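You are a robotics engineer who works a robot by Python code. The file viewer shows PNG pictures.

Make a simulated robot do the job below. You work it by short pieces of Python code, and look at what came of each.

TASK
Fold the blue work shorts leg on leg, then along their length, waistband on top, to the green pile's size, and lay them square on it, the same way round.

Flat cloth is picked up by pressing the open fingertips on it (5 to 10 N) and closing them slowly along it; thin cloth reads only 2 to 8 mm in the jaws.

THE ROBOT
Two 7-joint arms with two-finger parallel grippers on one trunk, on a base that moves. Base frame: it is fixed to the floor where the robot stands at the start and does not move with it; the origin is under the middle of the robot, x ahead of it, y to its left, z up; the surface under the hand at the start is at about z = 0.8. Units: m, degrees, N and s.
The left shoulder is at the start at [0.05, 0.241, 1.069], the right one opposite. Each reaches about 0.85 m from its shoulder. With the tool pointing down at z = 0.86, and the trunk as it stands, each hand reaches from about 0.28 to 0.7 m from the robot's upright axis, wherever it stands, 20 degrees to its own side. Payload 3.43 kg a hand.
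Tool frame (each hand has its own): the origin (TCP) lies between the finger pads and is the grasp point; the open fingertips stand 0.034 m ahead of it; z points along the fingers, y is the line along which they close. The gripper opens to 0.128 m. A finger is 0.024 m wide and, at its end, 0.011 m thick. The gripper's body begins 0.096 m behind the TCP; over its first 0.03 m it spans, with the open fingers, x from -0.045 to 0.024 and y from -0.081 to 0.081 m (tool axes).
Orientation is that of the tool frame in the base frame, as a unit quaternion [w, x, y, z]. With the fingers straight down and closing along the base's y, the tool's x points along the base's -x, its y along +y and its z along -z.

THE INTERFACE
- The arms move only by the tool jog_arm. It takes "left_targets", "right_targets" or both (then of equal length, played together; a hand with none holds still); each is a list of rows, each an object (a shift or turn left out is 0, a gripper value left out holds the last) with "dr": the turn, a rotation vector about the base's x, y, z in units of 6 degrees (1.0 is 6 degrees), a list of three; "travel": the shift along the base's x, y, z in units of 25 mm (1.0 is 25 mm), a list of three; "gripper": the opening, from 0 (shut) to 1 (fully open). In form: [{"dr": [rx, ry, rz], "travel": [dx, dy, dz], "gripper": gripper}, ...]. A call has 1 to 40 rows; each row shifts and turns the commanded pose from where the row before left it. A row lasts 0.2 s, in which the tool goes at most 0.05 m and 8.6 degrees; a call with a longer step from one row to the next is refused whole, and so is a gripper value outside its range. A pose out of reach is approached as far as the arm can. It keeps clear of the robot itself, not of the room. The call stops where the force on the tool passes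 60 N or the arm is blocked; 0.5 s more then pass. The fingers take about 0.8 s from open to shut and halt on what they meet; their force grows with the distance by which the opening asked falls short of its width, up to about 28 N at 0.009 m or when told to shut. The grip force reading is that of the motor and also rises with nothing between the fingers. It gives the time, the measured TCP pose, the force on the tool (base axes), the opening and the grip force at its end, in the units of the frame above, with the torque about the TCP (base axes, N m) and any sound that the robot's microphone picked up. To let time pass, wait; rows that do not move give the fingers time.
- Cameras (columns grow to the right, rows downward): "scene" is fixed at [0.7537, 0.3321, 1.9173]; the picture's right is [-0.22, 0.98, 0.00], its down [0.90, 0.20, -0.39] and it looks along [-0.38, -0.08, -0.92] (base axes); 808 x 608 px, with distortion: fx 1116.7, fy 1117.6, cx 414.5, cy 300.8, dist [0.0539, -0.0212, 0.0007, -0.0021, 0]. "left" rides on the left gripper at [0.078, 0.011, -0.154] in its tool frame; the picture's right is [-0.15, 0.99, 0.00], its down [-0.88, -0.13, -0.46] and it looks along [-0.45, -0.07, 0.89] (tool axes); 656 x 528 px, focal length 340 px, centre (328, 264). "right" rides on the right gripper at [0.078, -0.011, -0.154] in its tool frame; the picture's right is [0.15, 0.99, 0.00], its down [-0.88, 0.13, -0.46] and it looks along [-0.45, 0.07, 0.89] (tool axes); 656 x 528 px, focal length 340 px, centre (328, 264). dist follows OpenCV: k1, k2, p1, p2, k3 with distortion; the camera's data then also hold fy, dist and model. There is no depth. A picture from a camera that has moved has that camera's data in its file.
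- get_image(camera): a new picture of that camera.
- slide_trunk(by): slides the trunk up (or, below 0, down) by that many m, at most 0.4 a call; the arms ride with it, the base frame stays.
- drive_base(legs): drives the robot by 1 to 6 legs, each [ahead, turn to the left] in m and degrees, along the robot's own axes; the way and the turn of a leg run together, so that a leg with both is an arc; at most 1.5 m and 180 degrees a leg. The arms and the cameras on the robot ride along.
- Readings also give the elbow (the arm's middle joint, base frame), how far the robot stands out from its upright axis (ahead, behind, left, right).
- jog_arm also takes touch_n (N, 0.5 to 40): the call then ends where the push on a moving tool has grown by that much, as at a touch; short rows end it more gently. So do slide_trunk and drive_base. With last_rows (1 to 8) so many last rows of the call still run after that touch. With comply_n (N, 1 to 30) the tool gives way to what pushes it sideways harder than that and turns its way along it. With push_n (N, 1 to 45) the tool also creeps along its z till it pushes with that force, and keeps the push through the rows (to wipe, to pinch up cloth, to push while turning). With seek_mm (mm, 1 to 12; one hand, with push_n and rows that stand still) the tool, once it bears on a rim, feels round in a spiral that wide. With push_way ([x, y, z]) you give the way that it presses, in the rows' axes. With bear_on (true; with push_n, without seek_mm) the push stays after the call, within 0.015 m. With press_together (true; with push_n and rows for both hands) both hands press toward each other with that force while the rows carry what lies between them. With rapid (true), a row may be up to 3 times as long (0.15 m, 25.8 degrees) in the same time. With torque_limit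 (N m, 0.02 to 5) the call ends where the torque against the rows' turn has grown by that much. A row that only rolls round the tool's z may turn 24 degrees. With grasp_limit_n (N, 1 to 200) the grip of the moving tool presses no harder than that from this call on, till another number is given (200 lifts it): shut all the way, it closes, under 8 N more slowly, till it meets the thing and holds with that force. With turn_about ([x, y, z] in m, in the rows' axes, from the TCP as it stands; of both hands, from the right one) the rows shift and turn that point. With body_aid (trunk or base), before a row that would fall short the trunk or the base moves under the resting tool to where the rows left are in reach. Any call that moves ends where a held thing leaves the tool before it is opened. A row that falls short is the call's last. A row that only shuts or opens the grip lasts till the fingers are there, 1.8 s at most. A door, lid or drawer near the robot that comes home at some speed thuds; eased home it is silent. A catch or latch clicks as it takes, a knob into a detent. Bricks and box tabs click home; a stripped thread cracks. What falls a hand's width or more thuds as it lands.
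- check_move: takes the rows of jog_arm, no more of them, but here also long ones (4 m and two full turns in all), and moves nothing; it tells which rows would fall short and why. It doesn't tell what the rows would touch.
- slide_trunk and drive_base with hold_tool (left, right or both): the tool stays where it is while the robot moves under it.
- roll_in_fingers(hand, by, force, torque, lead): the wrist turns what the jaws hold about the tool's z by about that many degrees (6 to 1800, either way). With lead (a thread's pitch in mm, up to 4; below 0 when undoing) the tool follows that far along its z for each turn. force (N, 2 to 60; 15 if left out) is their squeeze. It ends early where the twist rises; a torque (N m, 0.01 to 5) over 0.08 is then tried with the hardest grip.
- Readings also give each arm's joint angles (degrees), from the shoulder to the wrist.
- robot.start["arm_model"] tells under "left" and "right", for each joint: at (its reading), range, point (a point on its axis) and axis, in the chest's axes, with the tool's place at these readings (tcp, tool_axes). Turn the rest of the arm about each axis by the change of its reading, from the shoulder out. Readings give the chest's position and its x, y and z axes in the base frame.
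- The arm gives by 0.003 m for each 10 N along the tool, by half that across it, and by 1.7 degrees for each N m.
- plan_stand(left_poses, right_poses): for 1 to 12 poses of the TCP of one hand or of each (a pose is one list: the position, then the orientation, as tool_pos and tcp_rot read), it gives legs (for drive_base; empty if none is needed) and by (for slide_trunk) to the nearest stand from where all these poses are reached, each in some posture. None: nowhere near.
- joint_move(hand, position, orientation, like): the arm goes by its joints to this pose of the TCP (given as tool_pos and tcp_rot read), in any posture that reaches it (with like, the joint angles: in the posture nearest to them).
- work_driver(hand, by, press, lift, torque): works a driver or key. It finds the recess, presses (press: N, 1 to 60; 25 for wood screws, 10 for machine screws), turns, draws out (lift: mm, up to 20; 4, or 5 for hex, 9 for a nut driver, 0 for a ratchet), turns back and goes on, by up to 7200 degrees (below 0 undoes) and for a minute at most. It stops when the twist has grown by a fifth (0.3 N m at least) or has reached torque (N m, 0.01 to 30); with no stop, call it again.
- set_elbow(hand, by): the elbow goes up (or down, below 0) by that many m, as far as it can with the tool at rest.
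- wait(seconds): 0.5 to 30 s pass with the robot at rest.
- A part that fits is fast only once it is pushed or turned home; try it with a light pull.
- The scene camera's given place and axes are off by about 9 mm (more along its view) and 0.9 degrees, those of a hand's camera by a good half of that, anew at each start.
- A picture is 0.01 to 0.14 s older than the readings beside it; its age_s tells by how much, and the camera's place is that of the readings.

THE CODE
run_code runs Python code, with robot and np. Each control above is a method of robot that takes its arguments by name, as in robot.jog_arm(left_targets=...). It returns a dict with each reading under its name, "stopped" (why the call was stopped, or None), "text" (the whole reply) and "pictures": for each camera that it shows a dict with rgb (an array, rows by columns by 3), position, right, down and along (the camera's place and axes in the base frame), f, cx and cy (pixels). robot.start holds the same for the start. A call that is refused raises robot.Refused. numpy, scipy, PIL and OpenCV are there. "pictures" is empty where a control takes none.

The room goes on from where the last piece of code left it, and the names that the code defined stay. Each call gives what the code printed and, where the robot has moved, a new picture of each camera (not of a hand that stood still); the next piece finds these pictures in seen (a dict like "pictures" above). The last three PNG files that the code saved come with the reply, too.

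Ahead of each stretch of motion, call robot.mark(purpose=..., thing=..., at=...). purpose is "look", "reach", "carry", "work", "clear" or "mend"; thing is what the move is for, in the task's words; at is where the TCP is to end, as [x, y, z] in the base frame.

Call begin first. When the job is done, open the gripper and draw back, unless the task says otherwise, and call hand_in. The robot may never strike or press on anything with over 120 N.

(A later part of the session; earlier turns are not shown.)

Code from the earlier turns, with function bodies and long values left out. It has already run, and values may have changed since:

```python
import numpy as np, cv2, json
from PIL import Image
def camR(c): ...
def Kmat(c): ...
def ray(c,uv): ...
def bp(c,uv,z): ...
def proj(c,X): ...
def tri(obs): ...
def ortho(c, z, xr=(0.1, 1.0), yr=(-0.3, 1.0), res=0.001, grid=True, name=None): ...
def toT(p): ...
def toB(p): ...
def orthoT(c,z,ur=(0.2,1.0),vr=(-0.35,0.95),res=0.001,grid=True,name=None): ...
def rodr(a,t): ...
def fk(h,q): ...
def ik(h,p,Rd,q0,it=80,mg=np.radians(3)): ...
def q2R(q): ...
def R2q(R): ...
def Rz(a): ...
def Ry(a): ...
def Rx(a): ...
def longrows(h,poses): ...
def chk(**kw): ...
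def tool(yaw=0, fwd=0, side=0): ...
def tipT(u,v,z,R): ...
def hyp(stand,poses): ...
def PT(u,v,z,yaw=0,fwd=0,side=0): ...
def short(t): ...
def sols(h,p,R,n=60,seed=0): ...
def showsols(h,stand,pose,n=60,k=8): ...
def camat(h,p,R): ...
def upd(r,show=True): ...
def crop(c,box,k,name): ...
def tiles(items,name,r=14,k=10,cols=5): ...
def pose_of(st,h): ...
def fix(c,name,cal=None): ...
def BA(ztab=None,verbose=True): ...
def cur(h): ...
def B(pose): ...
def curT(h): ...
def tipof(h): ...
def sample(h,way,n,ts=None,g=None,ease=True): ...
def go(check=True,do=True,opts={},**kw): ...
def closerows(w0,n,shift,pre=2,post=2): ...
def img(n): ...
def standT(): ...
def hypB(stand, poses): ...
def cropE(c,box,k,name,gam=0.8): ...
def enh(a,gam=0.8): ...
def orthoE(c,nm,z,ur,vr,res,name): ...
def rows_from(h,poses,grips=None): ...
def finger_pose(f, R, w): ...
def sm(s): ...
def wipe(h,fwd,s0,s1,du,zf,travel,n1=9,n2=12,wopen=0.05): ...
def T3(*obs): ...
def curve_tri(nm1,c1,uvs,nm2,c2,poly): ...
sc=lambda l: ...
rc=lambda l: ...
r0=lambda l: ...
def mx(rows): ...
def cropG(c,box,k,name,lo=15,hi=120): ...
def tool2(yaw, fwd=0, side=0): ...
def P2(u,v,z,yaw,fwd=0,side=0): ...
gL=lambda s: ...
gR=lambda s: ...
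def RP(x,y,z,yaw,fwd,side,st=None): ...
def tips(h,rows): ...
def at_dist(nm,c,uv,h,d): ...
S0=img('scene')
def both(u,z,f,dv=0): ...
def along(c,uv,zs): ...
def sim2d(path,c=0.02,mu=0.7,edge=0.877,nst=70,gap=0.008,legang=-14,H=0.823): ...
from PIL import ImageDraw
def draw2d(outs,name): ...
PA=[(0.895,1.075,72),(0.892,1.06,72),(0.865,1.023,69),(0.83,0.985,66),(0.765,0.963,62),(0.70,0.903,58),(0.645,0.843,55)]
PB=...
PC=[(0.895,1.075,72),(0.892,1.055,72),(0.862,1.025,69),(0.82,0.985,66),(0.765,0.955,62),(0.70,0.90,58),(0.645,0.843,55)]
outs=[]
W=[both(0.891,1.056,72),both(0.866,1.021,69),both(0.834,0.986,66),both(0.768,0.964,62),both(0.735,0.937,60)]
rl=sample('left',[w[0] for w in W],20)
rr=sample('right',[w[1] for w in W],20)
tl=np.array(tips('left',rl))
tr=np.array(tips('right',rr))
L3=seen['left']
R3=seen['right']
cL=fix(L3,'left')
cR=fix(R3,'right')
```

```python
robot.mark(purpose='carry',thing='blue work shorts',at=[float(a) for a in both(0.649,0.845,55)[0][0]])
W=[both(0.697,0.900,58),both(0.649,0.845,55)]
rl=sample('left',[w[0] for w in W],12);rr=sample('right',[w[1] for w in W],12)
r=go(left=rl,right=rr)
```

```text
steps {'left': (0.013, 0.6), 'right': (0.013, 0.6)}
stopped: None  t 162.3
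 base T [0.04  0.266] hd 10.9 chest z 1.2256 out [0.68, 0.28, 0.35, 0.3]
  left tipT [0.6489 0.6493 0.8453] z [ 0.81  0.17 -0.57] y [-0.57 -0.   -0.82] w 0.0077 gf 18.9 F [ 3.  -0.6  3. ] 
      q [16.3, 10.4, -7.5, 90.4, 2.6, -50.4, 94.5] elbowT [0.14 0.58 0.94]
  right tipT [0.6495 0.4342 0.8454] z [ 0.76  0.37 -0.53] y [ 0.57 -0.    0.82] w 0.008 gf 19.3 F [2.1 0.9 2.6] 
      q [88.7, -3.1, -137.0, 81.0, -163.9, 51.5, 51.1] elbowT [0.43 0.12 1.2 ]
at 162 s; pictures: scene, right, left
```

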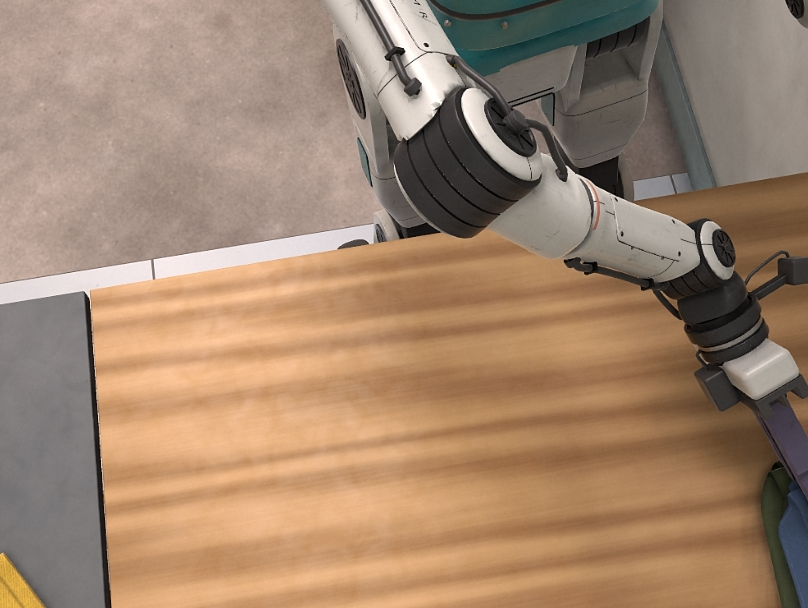

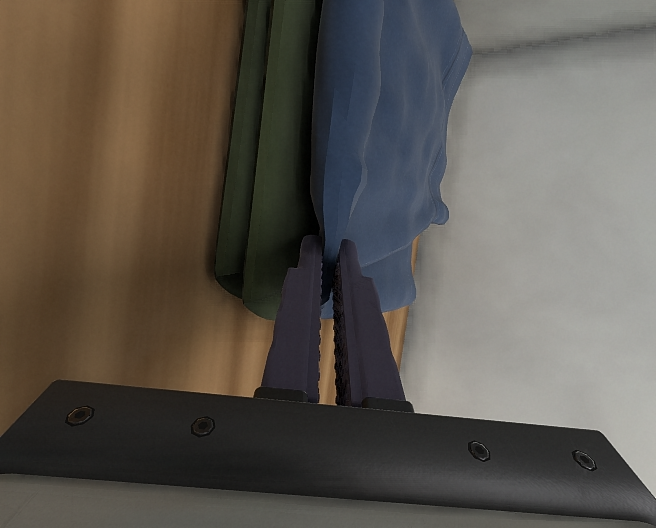

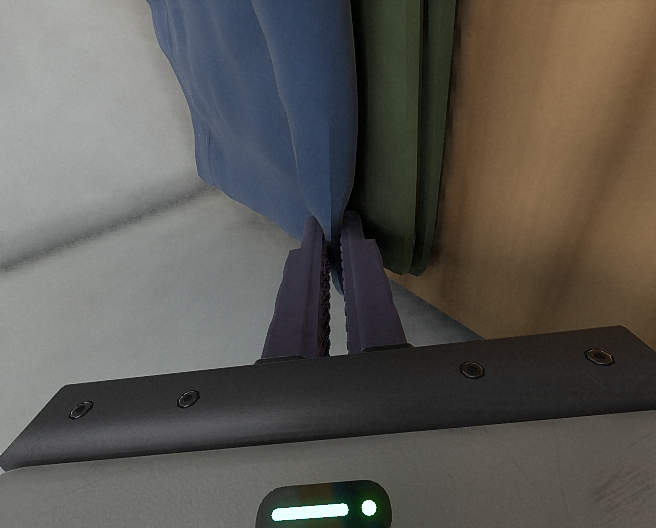

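```python
L4=seen['left'];R4=seen['right'];S4=seen['scene']
cL=fix(L4,'left');cR=fix(R4,'right')
print(np.round(toT(cL['position']),3),np.round(toT(cR['position']),3))
def rotview(c,box,k,name,rot):
    im=Image.fromarray(c['rgb']).crop(box); im=im.resize((im.width*k,im.height*k),Image.LANCZOS)
    a=np.array(im).astype(float); a=np.clip((a-20)/130,0,1)**0.8*255
    Image.fromarray(a.astype(np.uint8)).rotate(rot,expand=True).save(name)
rotview(R4,(200,0,500,340),4,'a.png',90);rotview(L4,(120,0,480,320),3,'b.png',-90)
for uv in [(449,218),(472,52),(414,300),(330,318)]: along(cR,uv,[0.83,0.84,0.85])
for uv in [(198,176),(193,120),(147,3),(300,240),(341,293)]: along(cL,uv,[0.83,0.84,0.85,0.86])
cropE(S4,(700,400,808,608),4,'c.png')
```

```text
[0.504 0.541 0.936] [0.475 0.444 0.951]
   (449, 218) 0.83 [1.014 0.496 0.83 ]
   (449, 218) 0.84 [0.969 0.492 0.84 ]
   (449, 218) 0.85 [0.925 0.488 0.85 ]
   (472, 52) 0.83 [0.997 0.732 0.83 ]
   (472, 52) 0.84 [0.954 0.708 0.84 ]
   (472, 52) 0.85 [0.911 0.684 0.85 ]
   (414, 300) 0.83 [0.894 0.38  0.83 ]
   (414, 300) 0.84 [0.86  0.385 0.84 ]
   (414, 300) 0.85 [0.825 0.39  0.85 ]
   (330, 318) 0.83 [0.689 0.385 0.83 ]
   (330, 318) 0.84 [0.671 0.39  0.84 ]
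   (330, 318) 0.85 [0.654 0.395 0.85 ]
   (198, 176) 0.83 [1.034 0.719 0.83 ]
   (198, 176) 0.84 [0.984 0.702 0.84 ]
   (198, 176) 0.85 [0.934 0.686 0.85 ]
   (198, 176) 0.86 [0.884 0.669 0.86 ]
   (193, 120) 0.83 [0.942 0.626 0.83 ]
   (193, 120) 0.84 [0.901 0.618 0.84 ]
   (193, 120) 0.85 [0.859 0.61  0.85 ]
   (193, 120) 0.86 [0.818 0.602 0.86 ]
   (147, 3) 0.83 [0.954 0.515 0.83 ]
   (147, 3) 0.84 [0.911 0.518 0.84 ]
   (147, 3) 0.85 [0.869 0.52  0.85 ]
   (147, 3) 0.86 [0.827 0.523 0.86 ]
   (300, 240) 0.83 [0.731 0.698 0.83 ]
   (300, 240) 0.84 [0.709 0.684 0.84 ]
   (300, 240) 0.85 [0.688 0.669 0.85 ]
   (300, 240) 0.86 [0.667 0.654 0.86 ]
   (341, 293) 0.83 [0.678 0.726 0.83 ]
   (341, 293) 0.84 [0.662 0.708 0.84 ]
   (341, 293) 0.85 [0.645 0.691 0.85 ]
   (341, 293) 0.86 [0.629 0.674 0.86 ]
at 162 s; pictures: a.png, b.png, c.png
```

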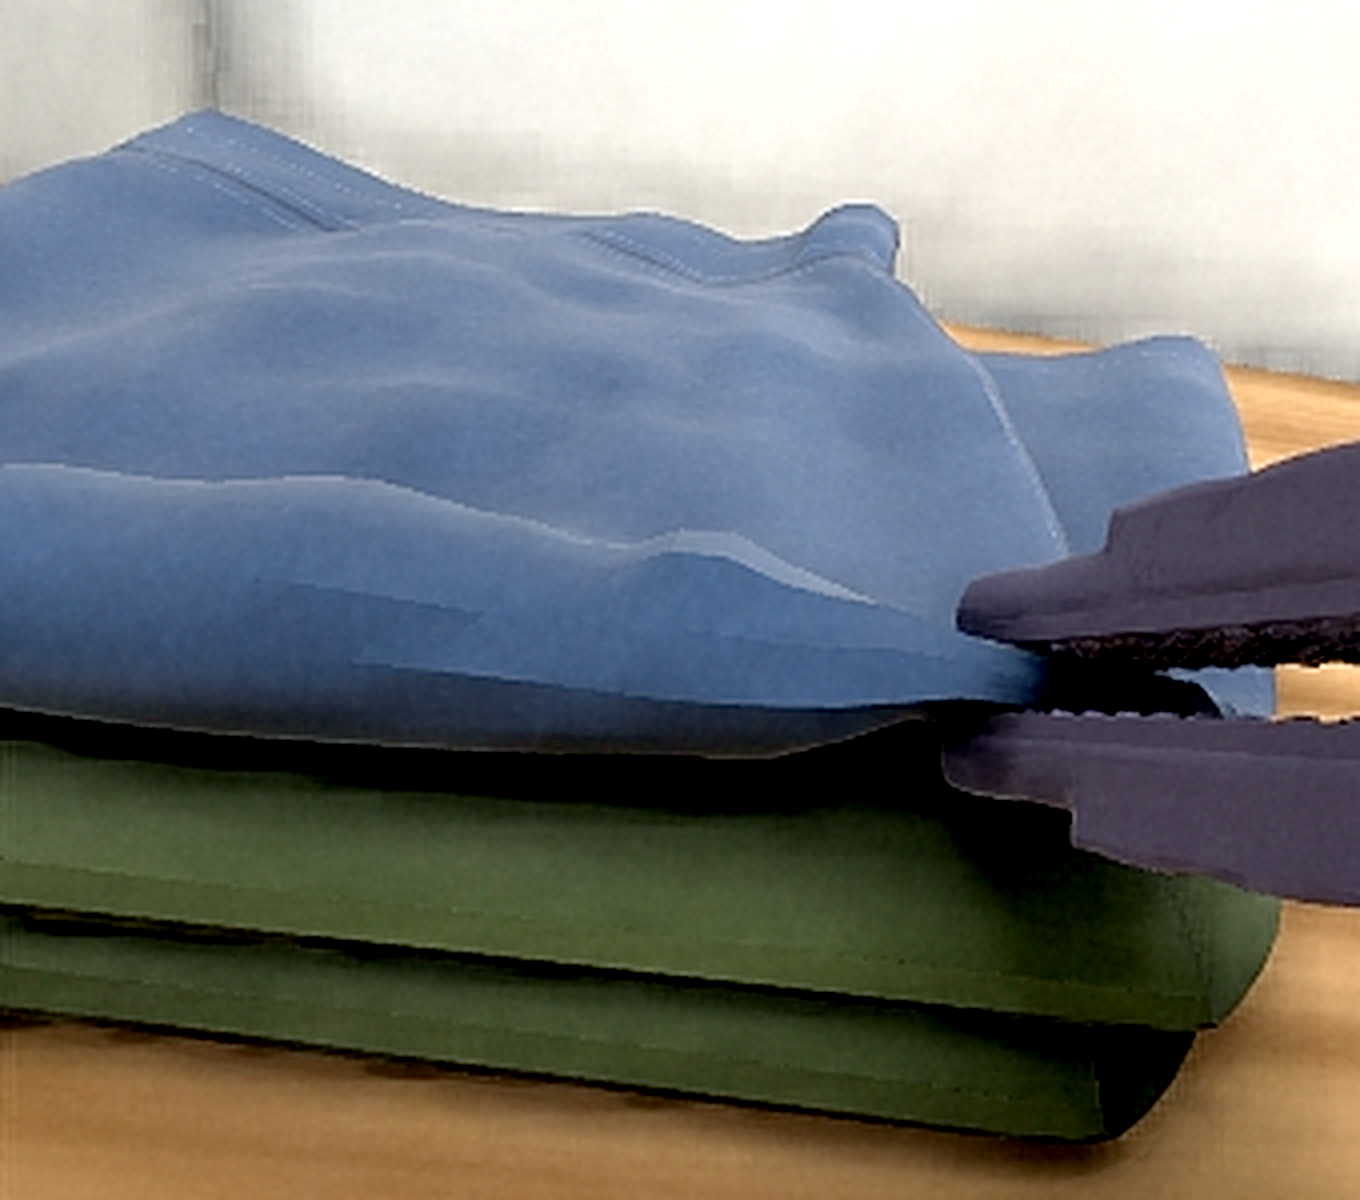

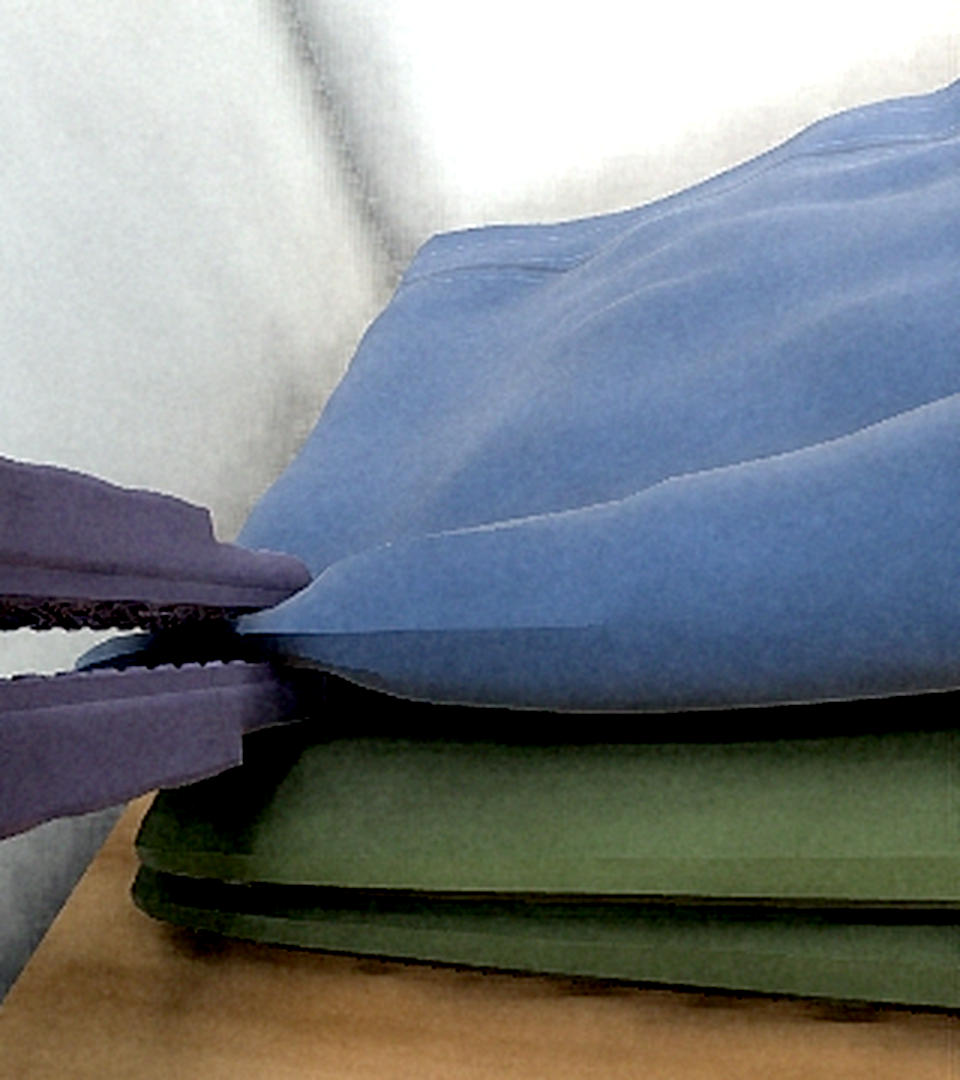

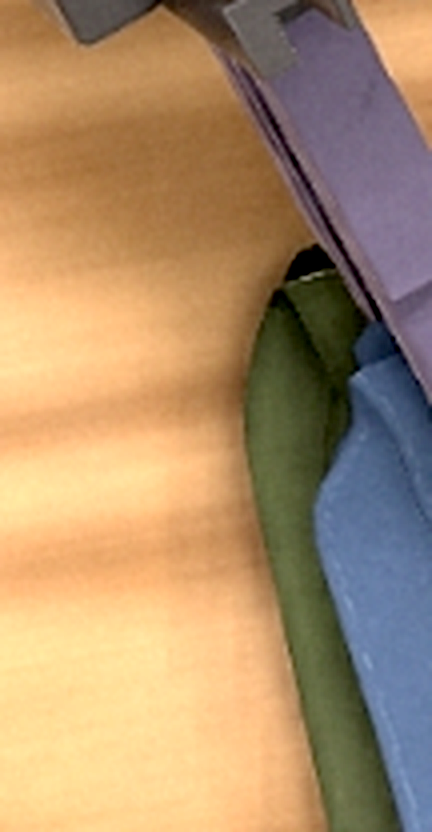

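```python
fR=lambda x,y:(500-y/4,x/4)
fL=lambda x,y:(120+y/3,320-x/3)
print('waist corner',T3(('right',R4,fR(210,110)),('left',L4,fL(436,235))))
print('band seam',T3(('right',R4,fR(115,150)),('left',L4,fL(402,284))))
fS=lambda x,y:(700+x/4,400+y/4)
print('green corner top',T3(('right',R4,fR(1212,1028)),('scene',S4,fS(283,285))))
print('green corner low',T3(('right',R4,fR(1110,1138)),('scene',S4,fS(315,245))))
cS=fix(S4,'scene')
for p in [(375,322),(350,378),(314,505),(398,830),(245,410),(325,830)]:
    print(p,[np.round(toT(bp(cS,np.array([fS(*p)]),z))[0],3) for z in (0.81,0.83,0.85)])
# draw reference lines
def overlay(c,name,lines,box,k,out,rot):
    cc=fix(c,name); im=Image.fromarray(c['rgb']).crop(box); im=im.resize((im.width*k,im.height*k),Image.LANCZOS)
    a=np.array(im).astype(float); im=Image.fromarray((np.clip((a-20)/130,0,1)**0.8*255).astype(np.uint8)); D=ImageDraw.Draw(im)
    for pts,col in lines:
        uv=(proj(cc,toB(np.array(pts)))+0.37-np.array(box[:2]))*k
        D.line([tuple(p) for p in uv],fill=col,width=1)
    im.rotate(rot,expand=True).save(out)
lines=[([(0.611,0.39,0.818),(0.611,0.677,0.818)],'red'),([(0.603,0.39,0.803),(0.603,0.677,0.803)],'red'),([(0.616,0.42,0.868),(0.616,0.677,0.868)],'yellow'),([(0.630,0.42,0.858),(0.630,0.677,0.858)],'white'),([(0.649,0.42,0.845),(0.649,0.677,0.845)],'cyan')]
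overlay(R4,'right',lines,(200,0,500,340),4,'a.png',90);overlay(L4,'left',lines,(120,0,480,320),3,'b.png',-90)
```

```text
waist corner (array([0.8728, 0.6633, 0.8603]), np.float64(1.3))
band seam (array([0.8307, 0.6648, 0.8577]), np.float64(2.0))
green corner top (array([0.6103, 0.4039, 0.8195]), np.float64(2.3))
green corner low (array([0.5996, 0.4175, 0.8088]), np.float64(3.8))
(375, 322) [array([0.622, 0.428, 0.81 ]), array([0.626, 0.421, 0.83 ]), array([0.629, 0.413, 0.85 ])]
(350, 378) [array([0.635, 0.418, 0.81 ]), array([0.638, 0.411, 0.83 ]), array([0.641, 0.403, 0.85 ])]
(314, 505) [array([0.663, 0.4  , 0.81 ]), array([0.666, 0.393, 0.83 ]), array([0.668, 0.386, 0.85 ])]
(398, 830) [array([0.739, 0.396, 0.81 ]), array([0.74 , 0.389, 0.83 ]), array([0.742, 0.383, 0.85 ])]
(245, 410) [array([0.638, 0.391, 0.81 ]), array([0.641, 0.384, 0.83 ]), array([0.644, 0.377, 0.85 ])]
(325, 830) [array([0.736, 0.38 , 0.81 ]), array([0.738, 0.373, 0.83 ]), array([0.739, 0.366, 0.85 ])]
at 162 s; pictures: a.png, b.png
```

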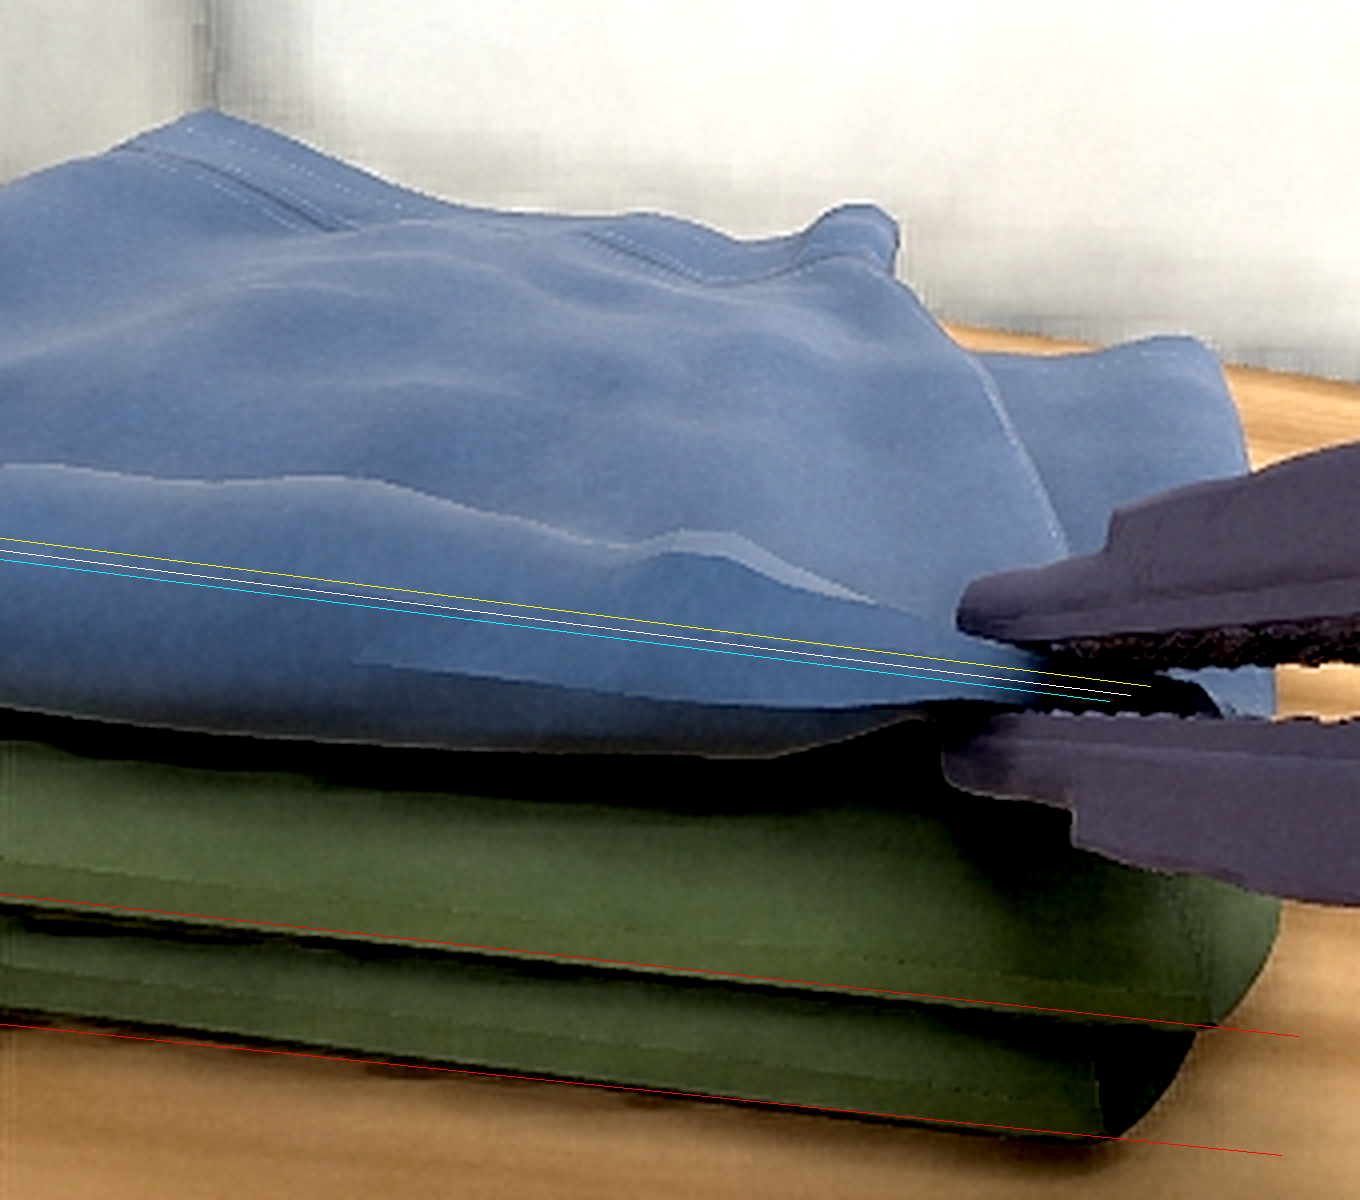

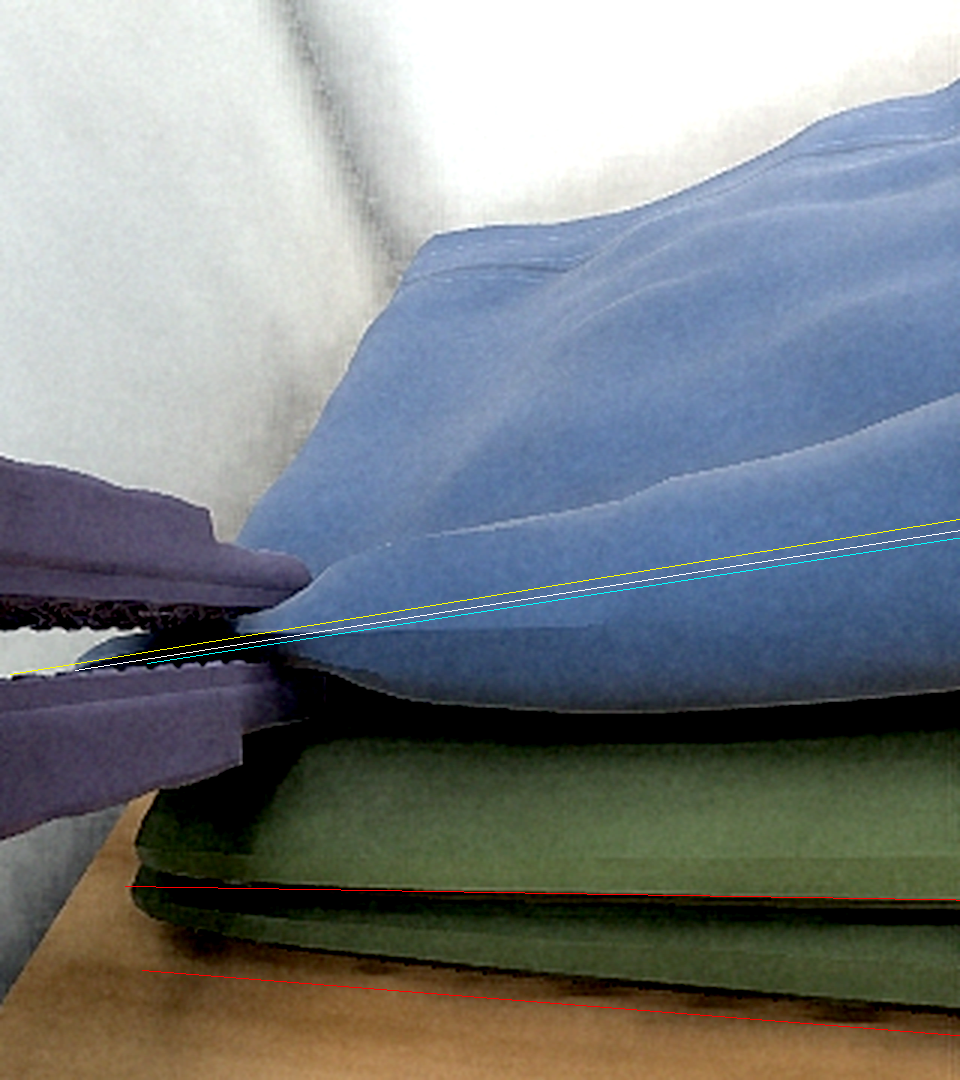

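```python
for f,u,z in [(55,0.58,1.02),(50,0.58,1.02),(55,0.58,1.06),(60,0.58,1.06),(45,0.58,1.0)]:
    W=[both(0.643,0.845,55),both(0.645,0.850,55),both(0.585,0.852,55),both(0.565,0.90,55),both(u,z,f,-0.02)]
    print(f,u,z,short(chk(left=[w[0] for w in W],right=[w[1] for w in W])))
```

```text
55 0.58 1.02 OK
50 0.58 1.02 OK
55 0.58 1.06 OK
60 0.58 1.06 OK
45 0.58 1.0 OK
at 162 s; pictures: scene
```

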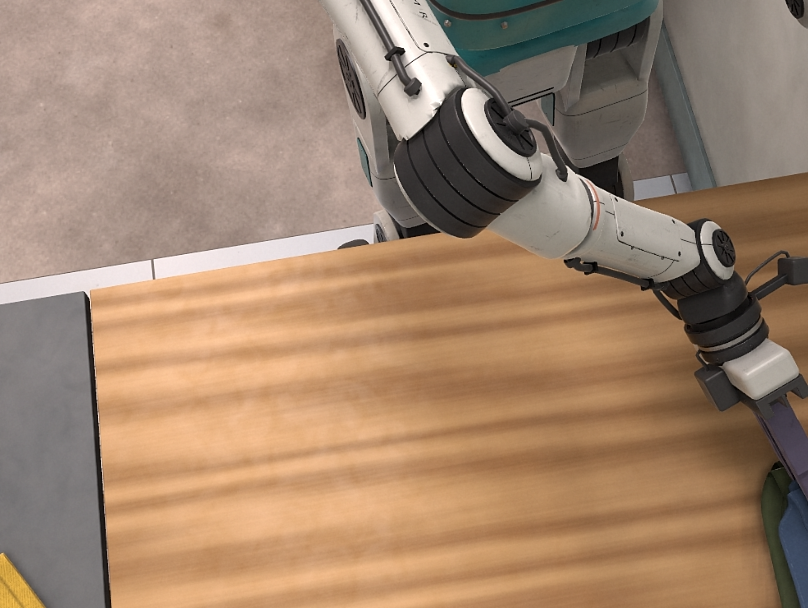

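```python
robot.mark(purpose='carry',thing='blue work shorts',at=[float(a) for a in both(0.643,0.845,55)[0][0]])
rl=sample('left',[both(0.643,0.845,55)[0]],3);rr=sample('right',[both(0.641,0.845,55)[1]],3)
r=go(left=rl,right=rr)
robot.mark(purpose='clear',thing='blue work shorts',at=[float(a) for a in both(0.582,0.851,55)[0][0]])
g1=0.024/0.128
def rel():
    rows=[dict(gripper=g1,travel=[0,0,0.0]),dict(gripper=g1,travel=[0,0,0.08]),dict(gripper=g1,travel=[0,0,0.08]),dict(gripper=g1)]
    for d in [0.003,0.005,0.007,0.008,0.009,0.009,0.009,0.007,0.004]:
        rows.append(dict(gripper=g1,travel=[float(a) for a in toB([-d,0,0.0002])/0.025]))
    return rows
r=go(left=rel(),right=rel())
```

```text
steps {'left': (0.003, 0.0), 'right': (0.004, 0.1)}
stopped: None  t 163.1
 base T [0.04  0.266] hd 10.9 chest z 1.2256 out [0.67, 0.28, 0.35, 0.3]
  left tipT [0.6429 0.6489 0.8452] z [ 0.81  0.17 -0.57] y [-0.57 -0.   -0.82] w 0.0077 gf 19.2 F [ 3.7 -0.4  1.8] 
      q [15.2, 10.5, -7.3, 91.9, 2.7, -50.8, 94.6] elbowT [0.13 0.58 0.94]
  right tipT [0.6411 0.4333 0.8449] z [ 0.76  0.37 -0.53] y [ 0.58 -0.    0.82] w 0.008 gf 19.7 F [3.6 0.9 2. ] 
      q [88.8, -2.9, -136.7, 82.7, -163.9, 52.8, 51.3] elbowT [0.43 0.12 1.2 ]
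steps {'left': (0.009, 0.0), 'right': (0.009, 0.0)}
stopped: None  t 166.6
 base T [0.04  0.266] hd 10.9 chest z 1.2269 out [0.62, 0.28, 0.36, 0.3]
  left tipT [0.5813 0.6489 0.8509] z [ 0.81  0.17 -0.57] y [-0.57 -0.   -0.82] w 0.0237 gf 0.0 F [ 0.8 -0.9  1.4] 
      q [4.2, 12.7, -4.5, 105.7, 3.9, -53.8, 94.3] elbowT [0.07 0.58 0.93]
  right tipT [0.5793 0.4331 0.8507] z [ 0.76  0.37 -0.53] y [ 0.58 -0.    0.82] w 0.024 gf 0.1 F [2.  0.3 2.9] 
      q [89.4, -4.0, -135.5, 93.9, -164.0, 64.2, 53.8] elbowT [0.43 0.13 1.21]
at 167 s; pictures: scene, right, left
```

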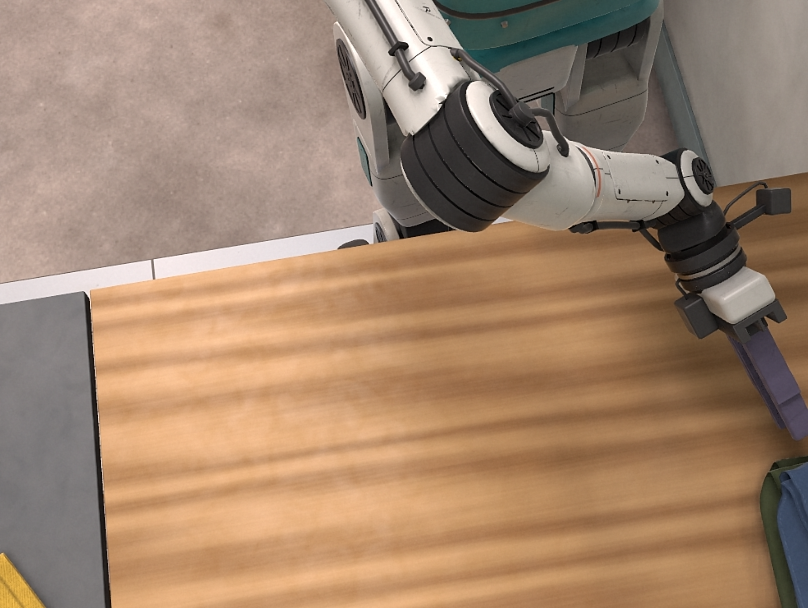

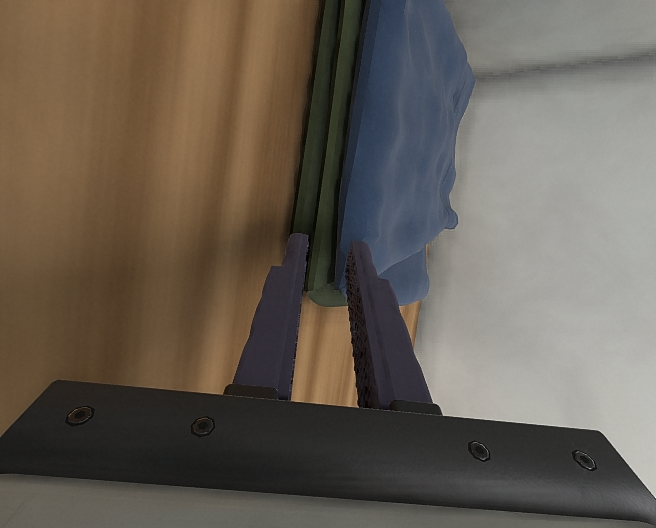

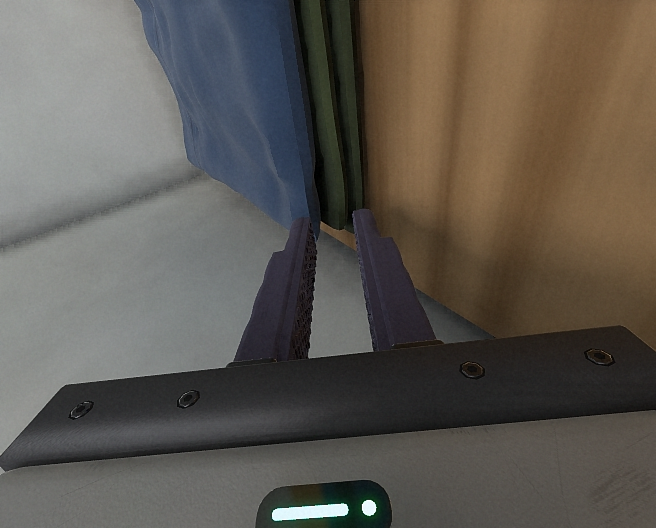

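```python
L5=seen['left'];R5=seen['right'];S5=seen['scene']
Wf=both(0.585,1.06,50,-0.025)
robot.mark(purpose='clear',thing='blue work shorts',at=[float(a) for a in Wf[0][0]])
gf=lambda s:g1+(1-g1)*np.clip((s-0.2)/0.6,0,1)
rl=sample('left',[Wf[0]],10,g=gf);rr=sample('right',[Wf[1]],10,g=gf)
r=go(left=rl,right=rr)
```

```text
steps {'left': (0.028, 0.6), 'right': (0.028, 0.6)}
stopped: None  t 169.2
 base T [0.04  0.266] hd 10.9 chest z 1.2271 out [0.65, 0.28, 0.35, 0.34]
  left tipT [0.5855 0.6235 1.0602] z [ 0.75  0.18 -0.63] y [-0.64  0.   -0.77] w 0.1278 gf 0.1 F [ 0.2 -0.4  0.4] 
      q [33.2, 11.3, -7.0, 119.1, 6.7, -100.3, 94.2] elbowT [0.21 0.6  0.98]
  right tipT [0.5847 0.4084 1.0604] z [ 0.71  0.38 -0.6 ] y [0.64 0.   0.77] w 0.128 gf 0.1 F [ 1.8 -0.9  2.4] 
      q [121.3, 10.0, -122.4, 112.1, -132.4, 55.3, 35.9] elbowT [0.41 0.05 1.38]
at 169 s; pictures: scene, right, left
```

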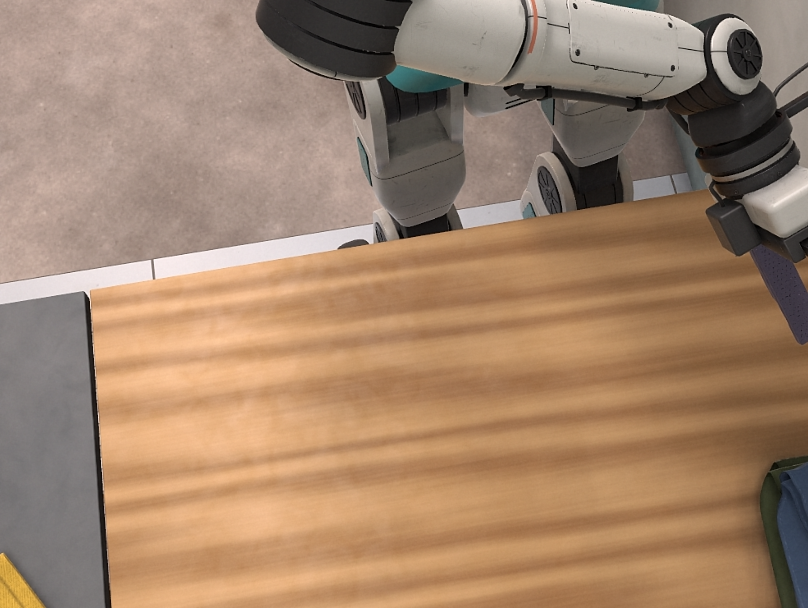

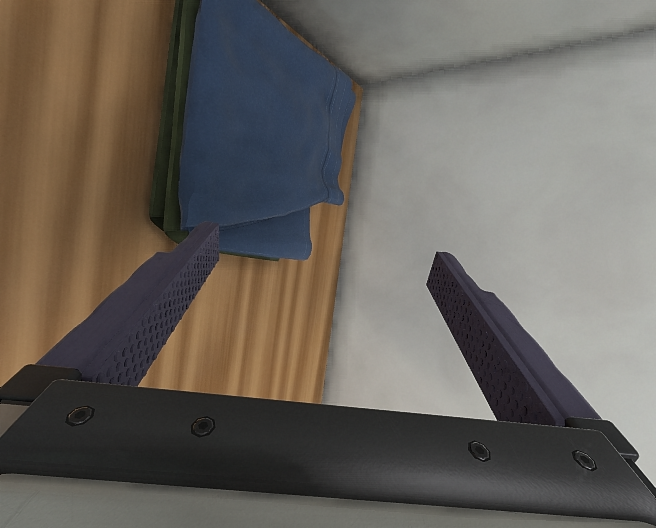

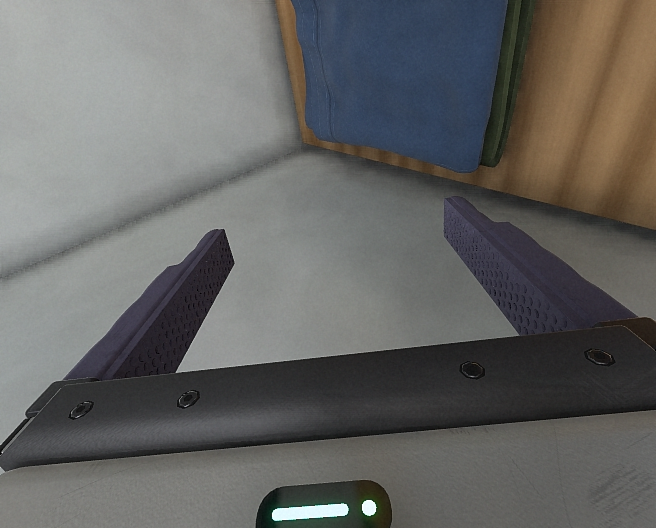

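```python
L6=seen['left'];R6=seen['right'];S6=seen['scene']
orthoE(R6,'right',0.845,(0.55,0.95),(0.32,0.74),0.0005,'a.png')
orthoE(L6,'left',0.845,(0.55,0.95),(0.32,0.74),0.0005,'b.png')
rotview(R6,(130,0,390,290),4,'c.png',90)
```

```text
at 169 s; pictures: a.png, b.png, c.png
```

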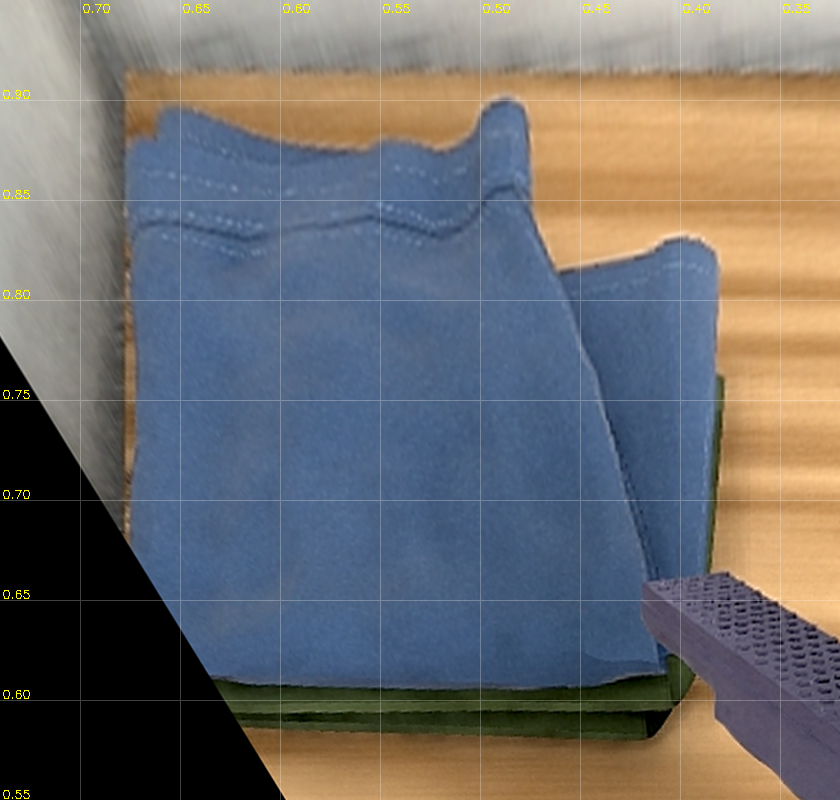

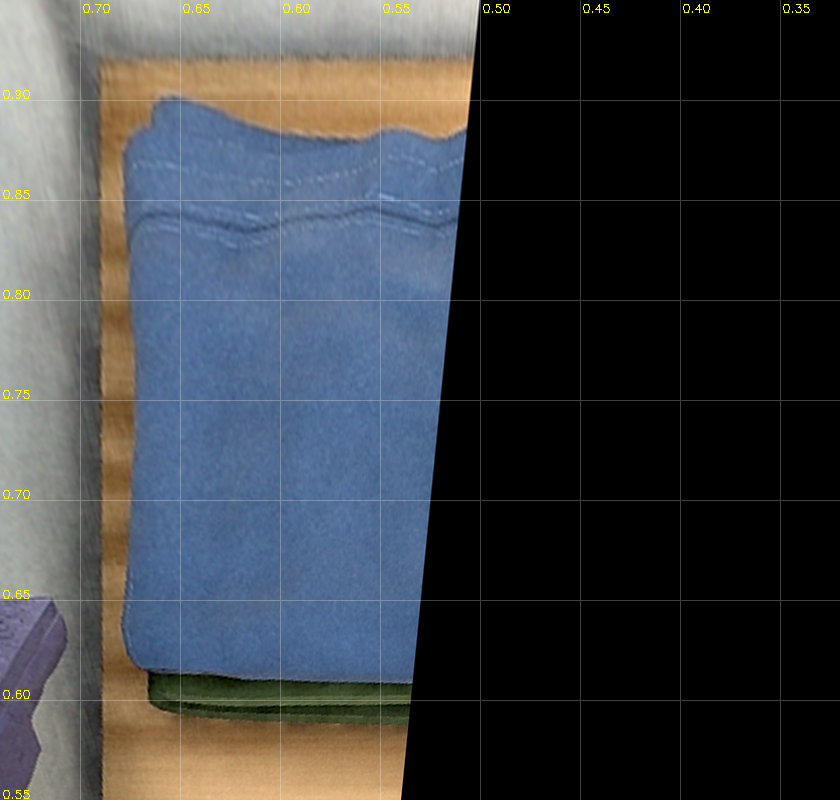

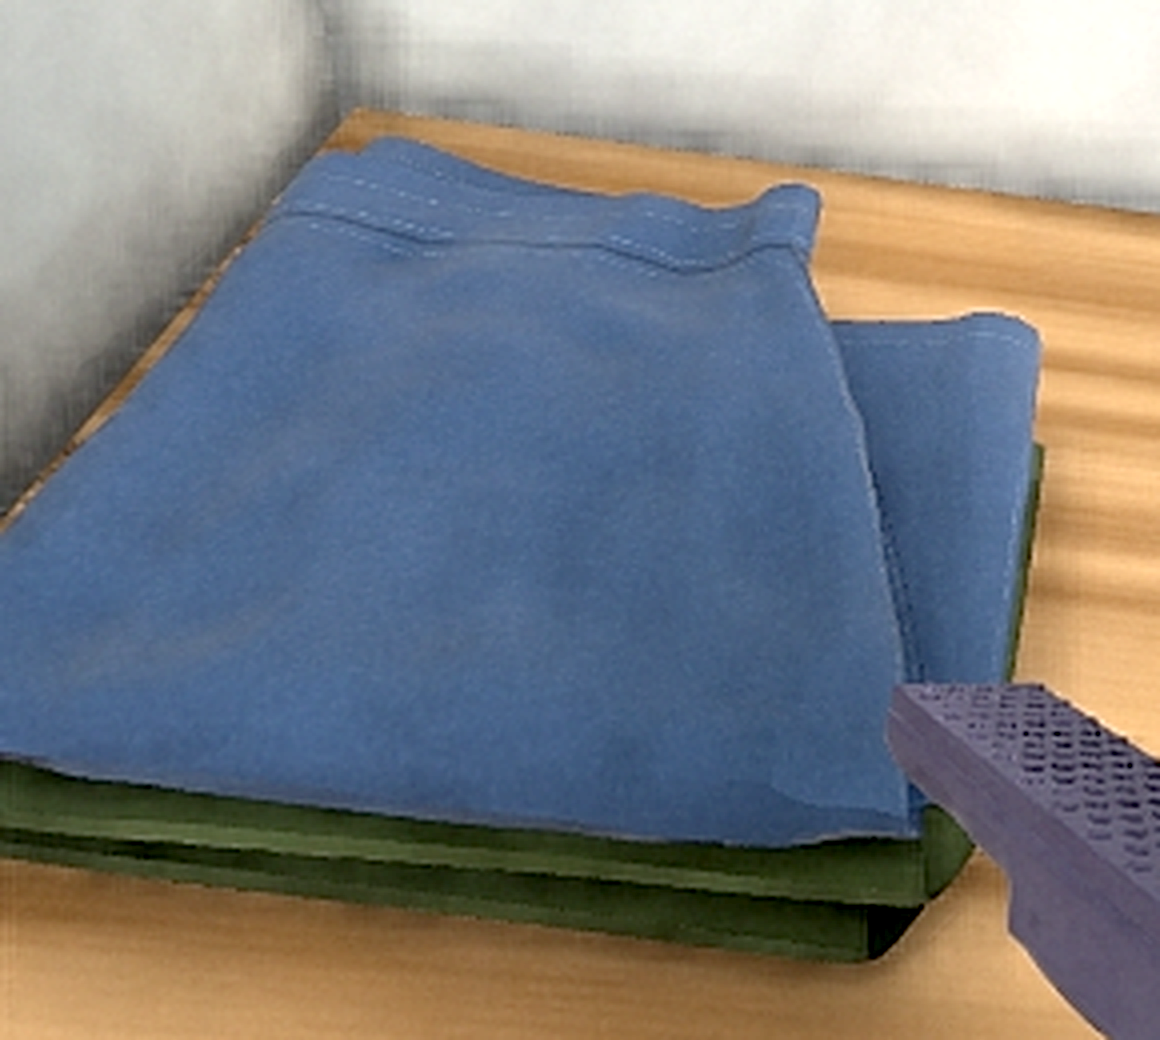

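```python
rotview(R5,(270,0,500,330),4,'a.png',90);rotview(L5,(120,0,400,260),4,'b.png',-90)
im=Image.new('RGB',(3*432,832))
for i,S in enumerate([S0,S4,S6]):
    cropE(S,(700,400,808,608),4,'c.png');im.paste(Image.open('c.png'),(432*i,0))
im.save('c.png')
f6=lambda x,y:(390-y/4,x/4)
print('waist R corner',T3(('right',R6,f6(800,185)),('right',R5,(458,218))))
print('hem corner',T3(('right',R6,f6(1035,325)),('right',R5,(429,292))))
print('waist L corner',T3(('right',R6,f6(385,137)),('right',R5,(476,80)),('left',L5,(188,159))))
```

```text
waist R corner (array([0.8821, 0.4872, 0.8581]), np.float64(2.3))
hem corner (array([0.8221, 0.3881, 0.8501]), np.float64(3.4))
waist L corner (array([0.8818, 0.6621, 0.8545]), np.float64(7.3))
at 169 s; pictures: a.png, b.png, c.png
```

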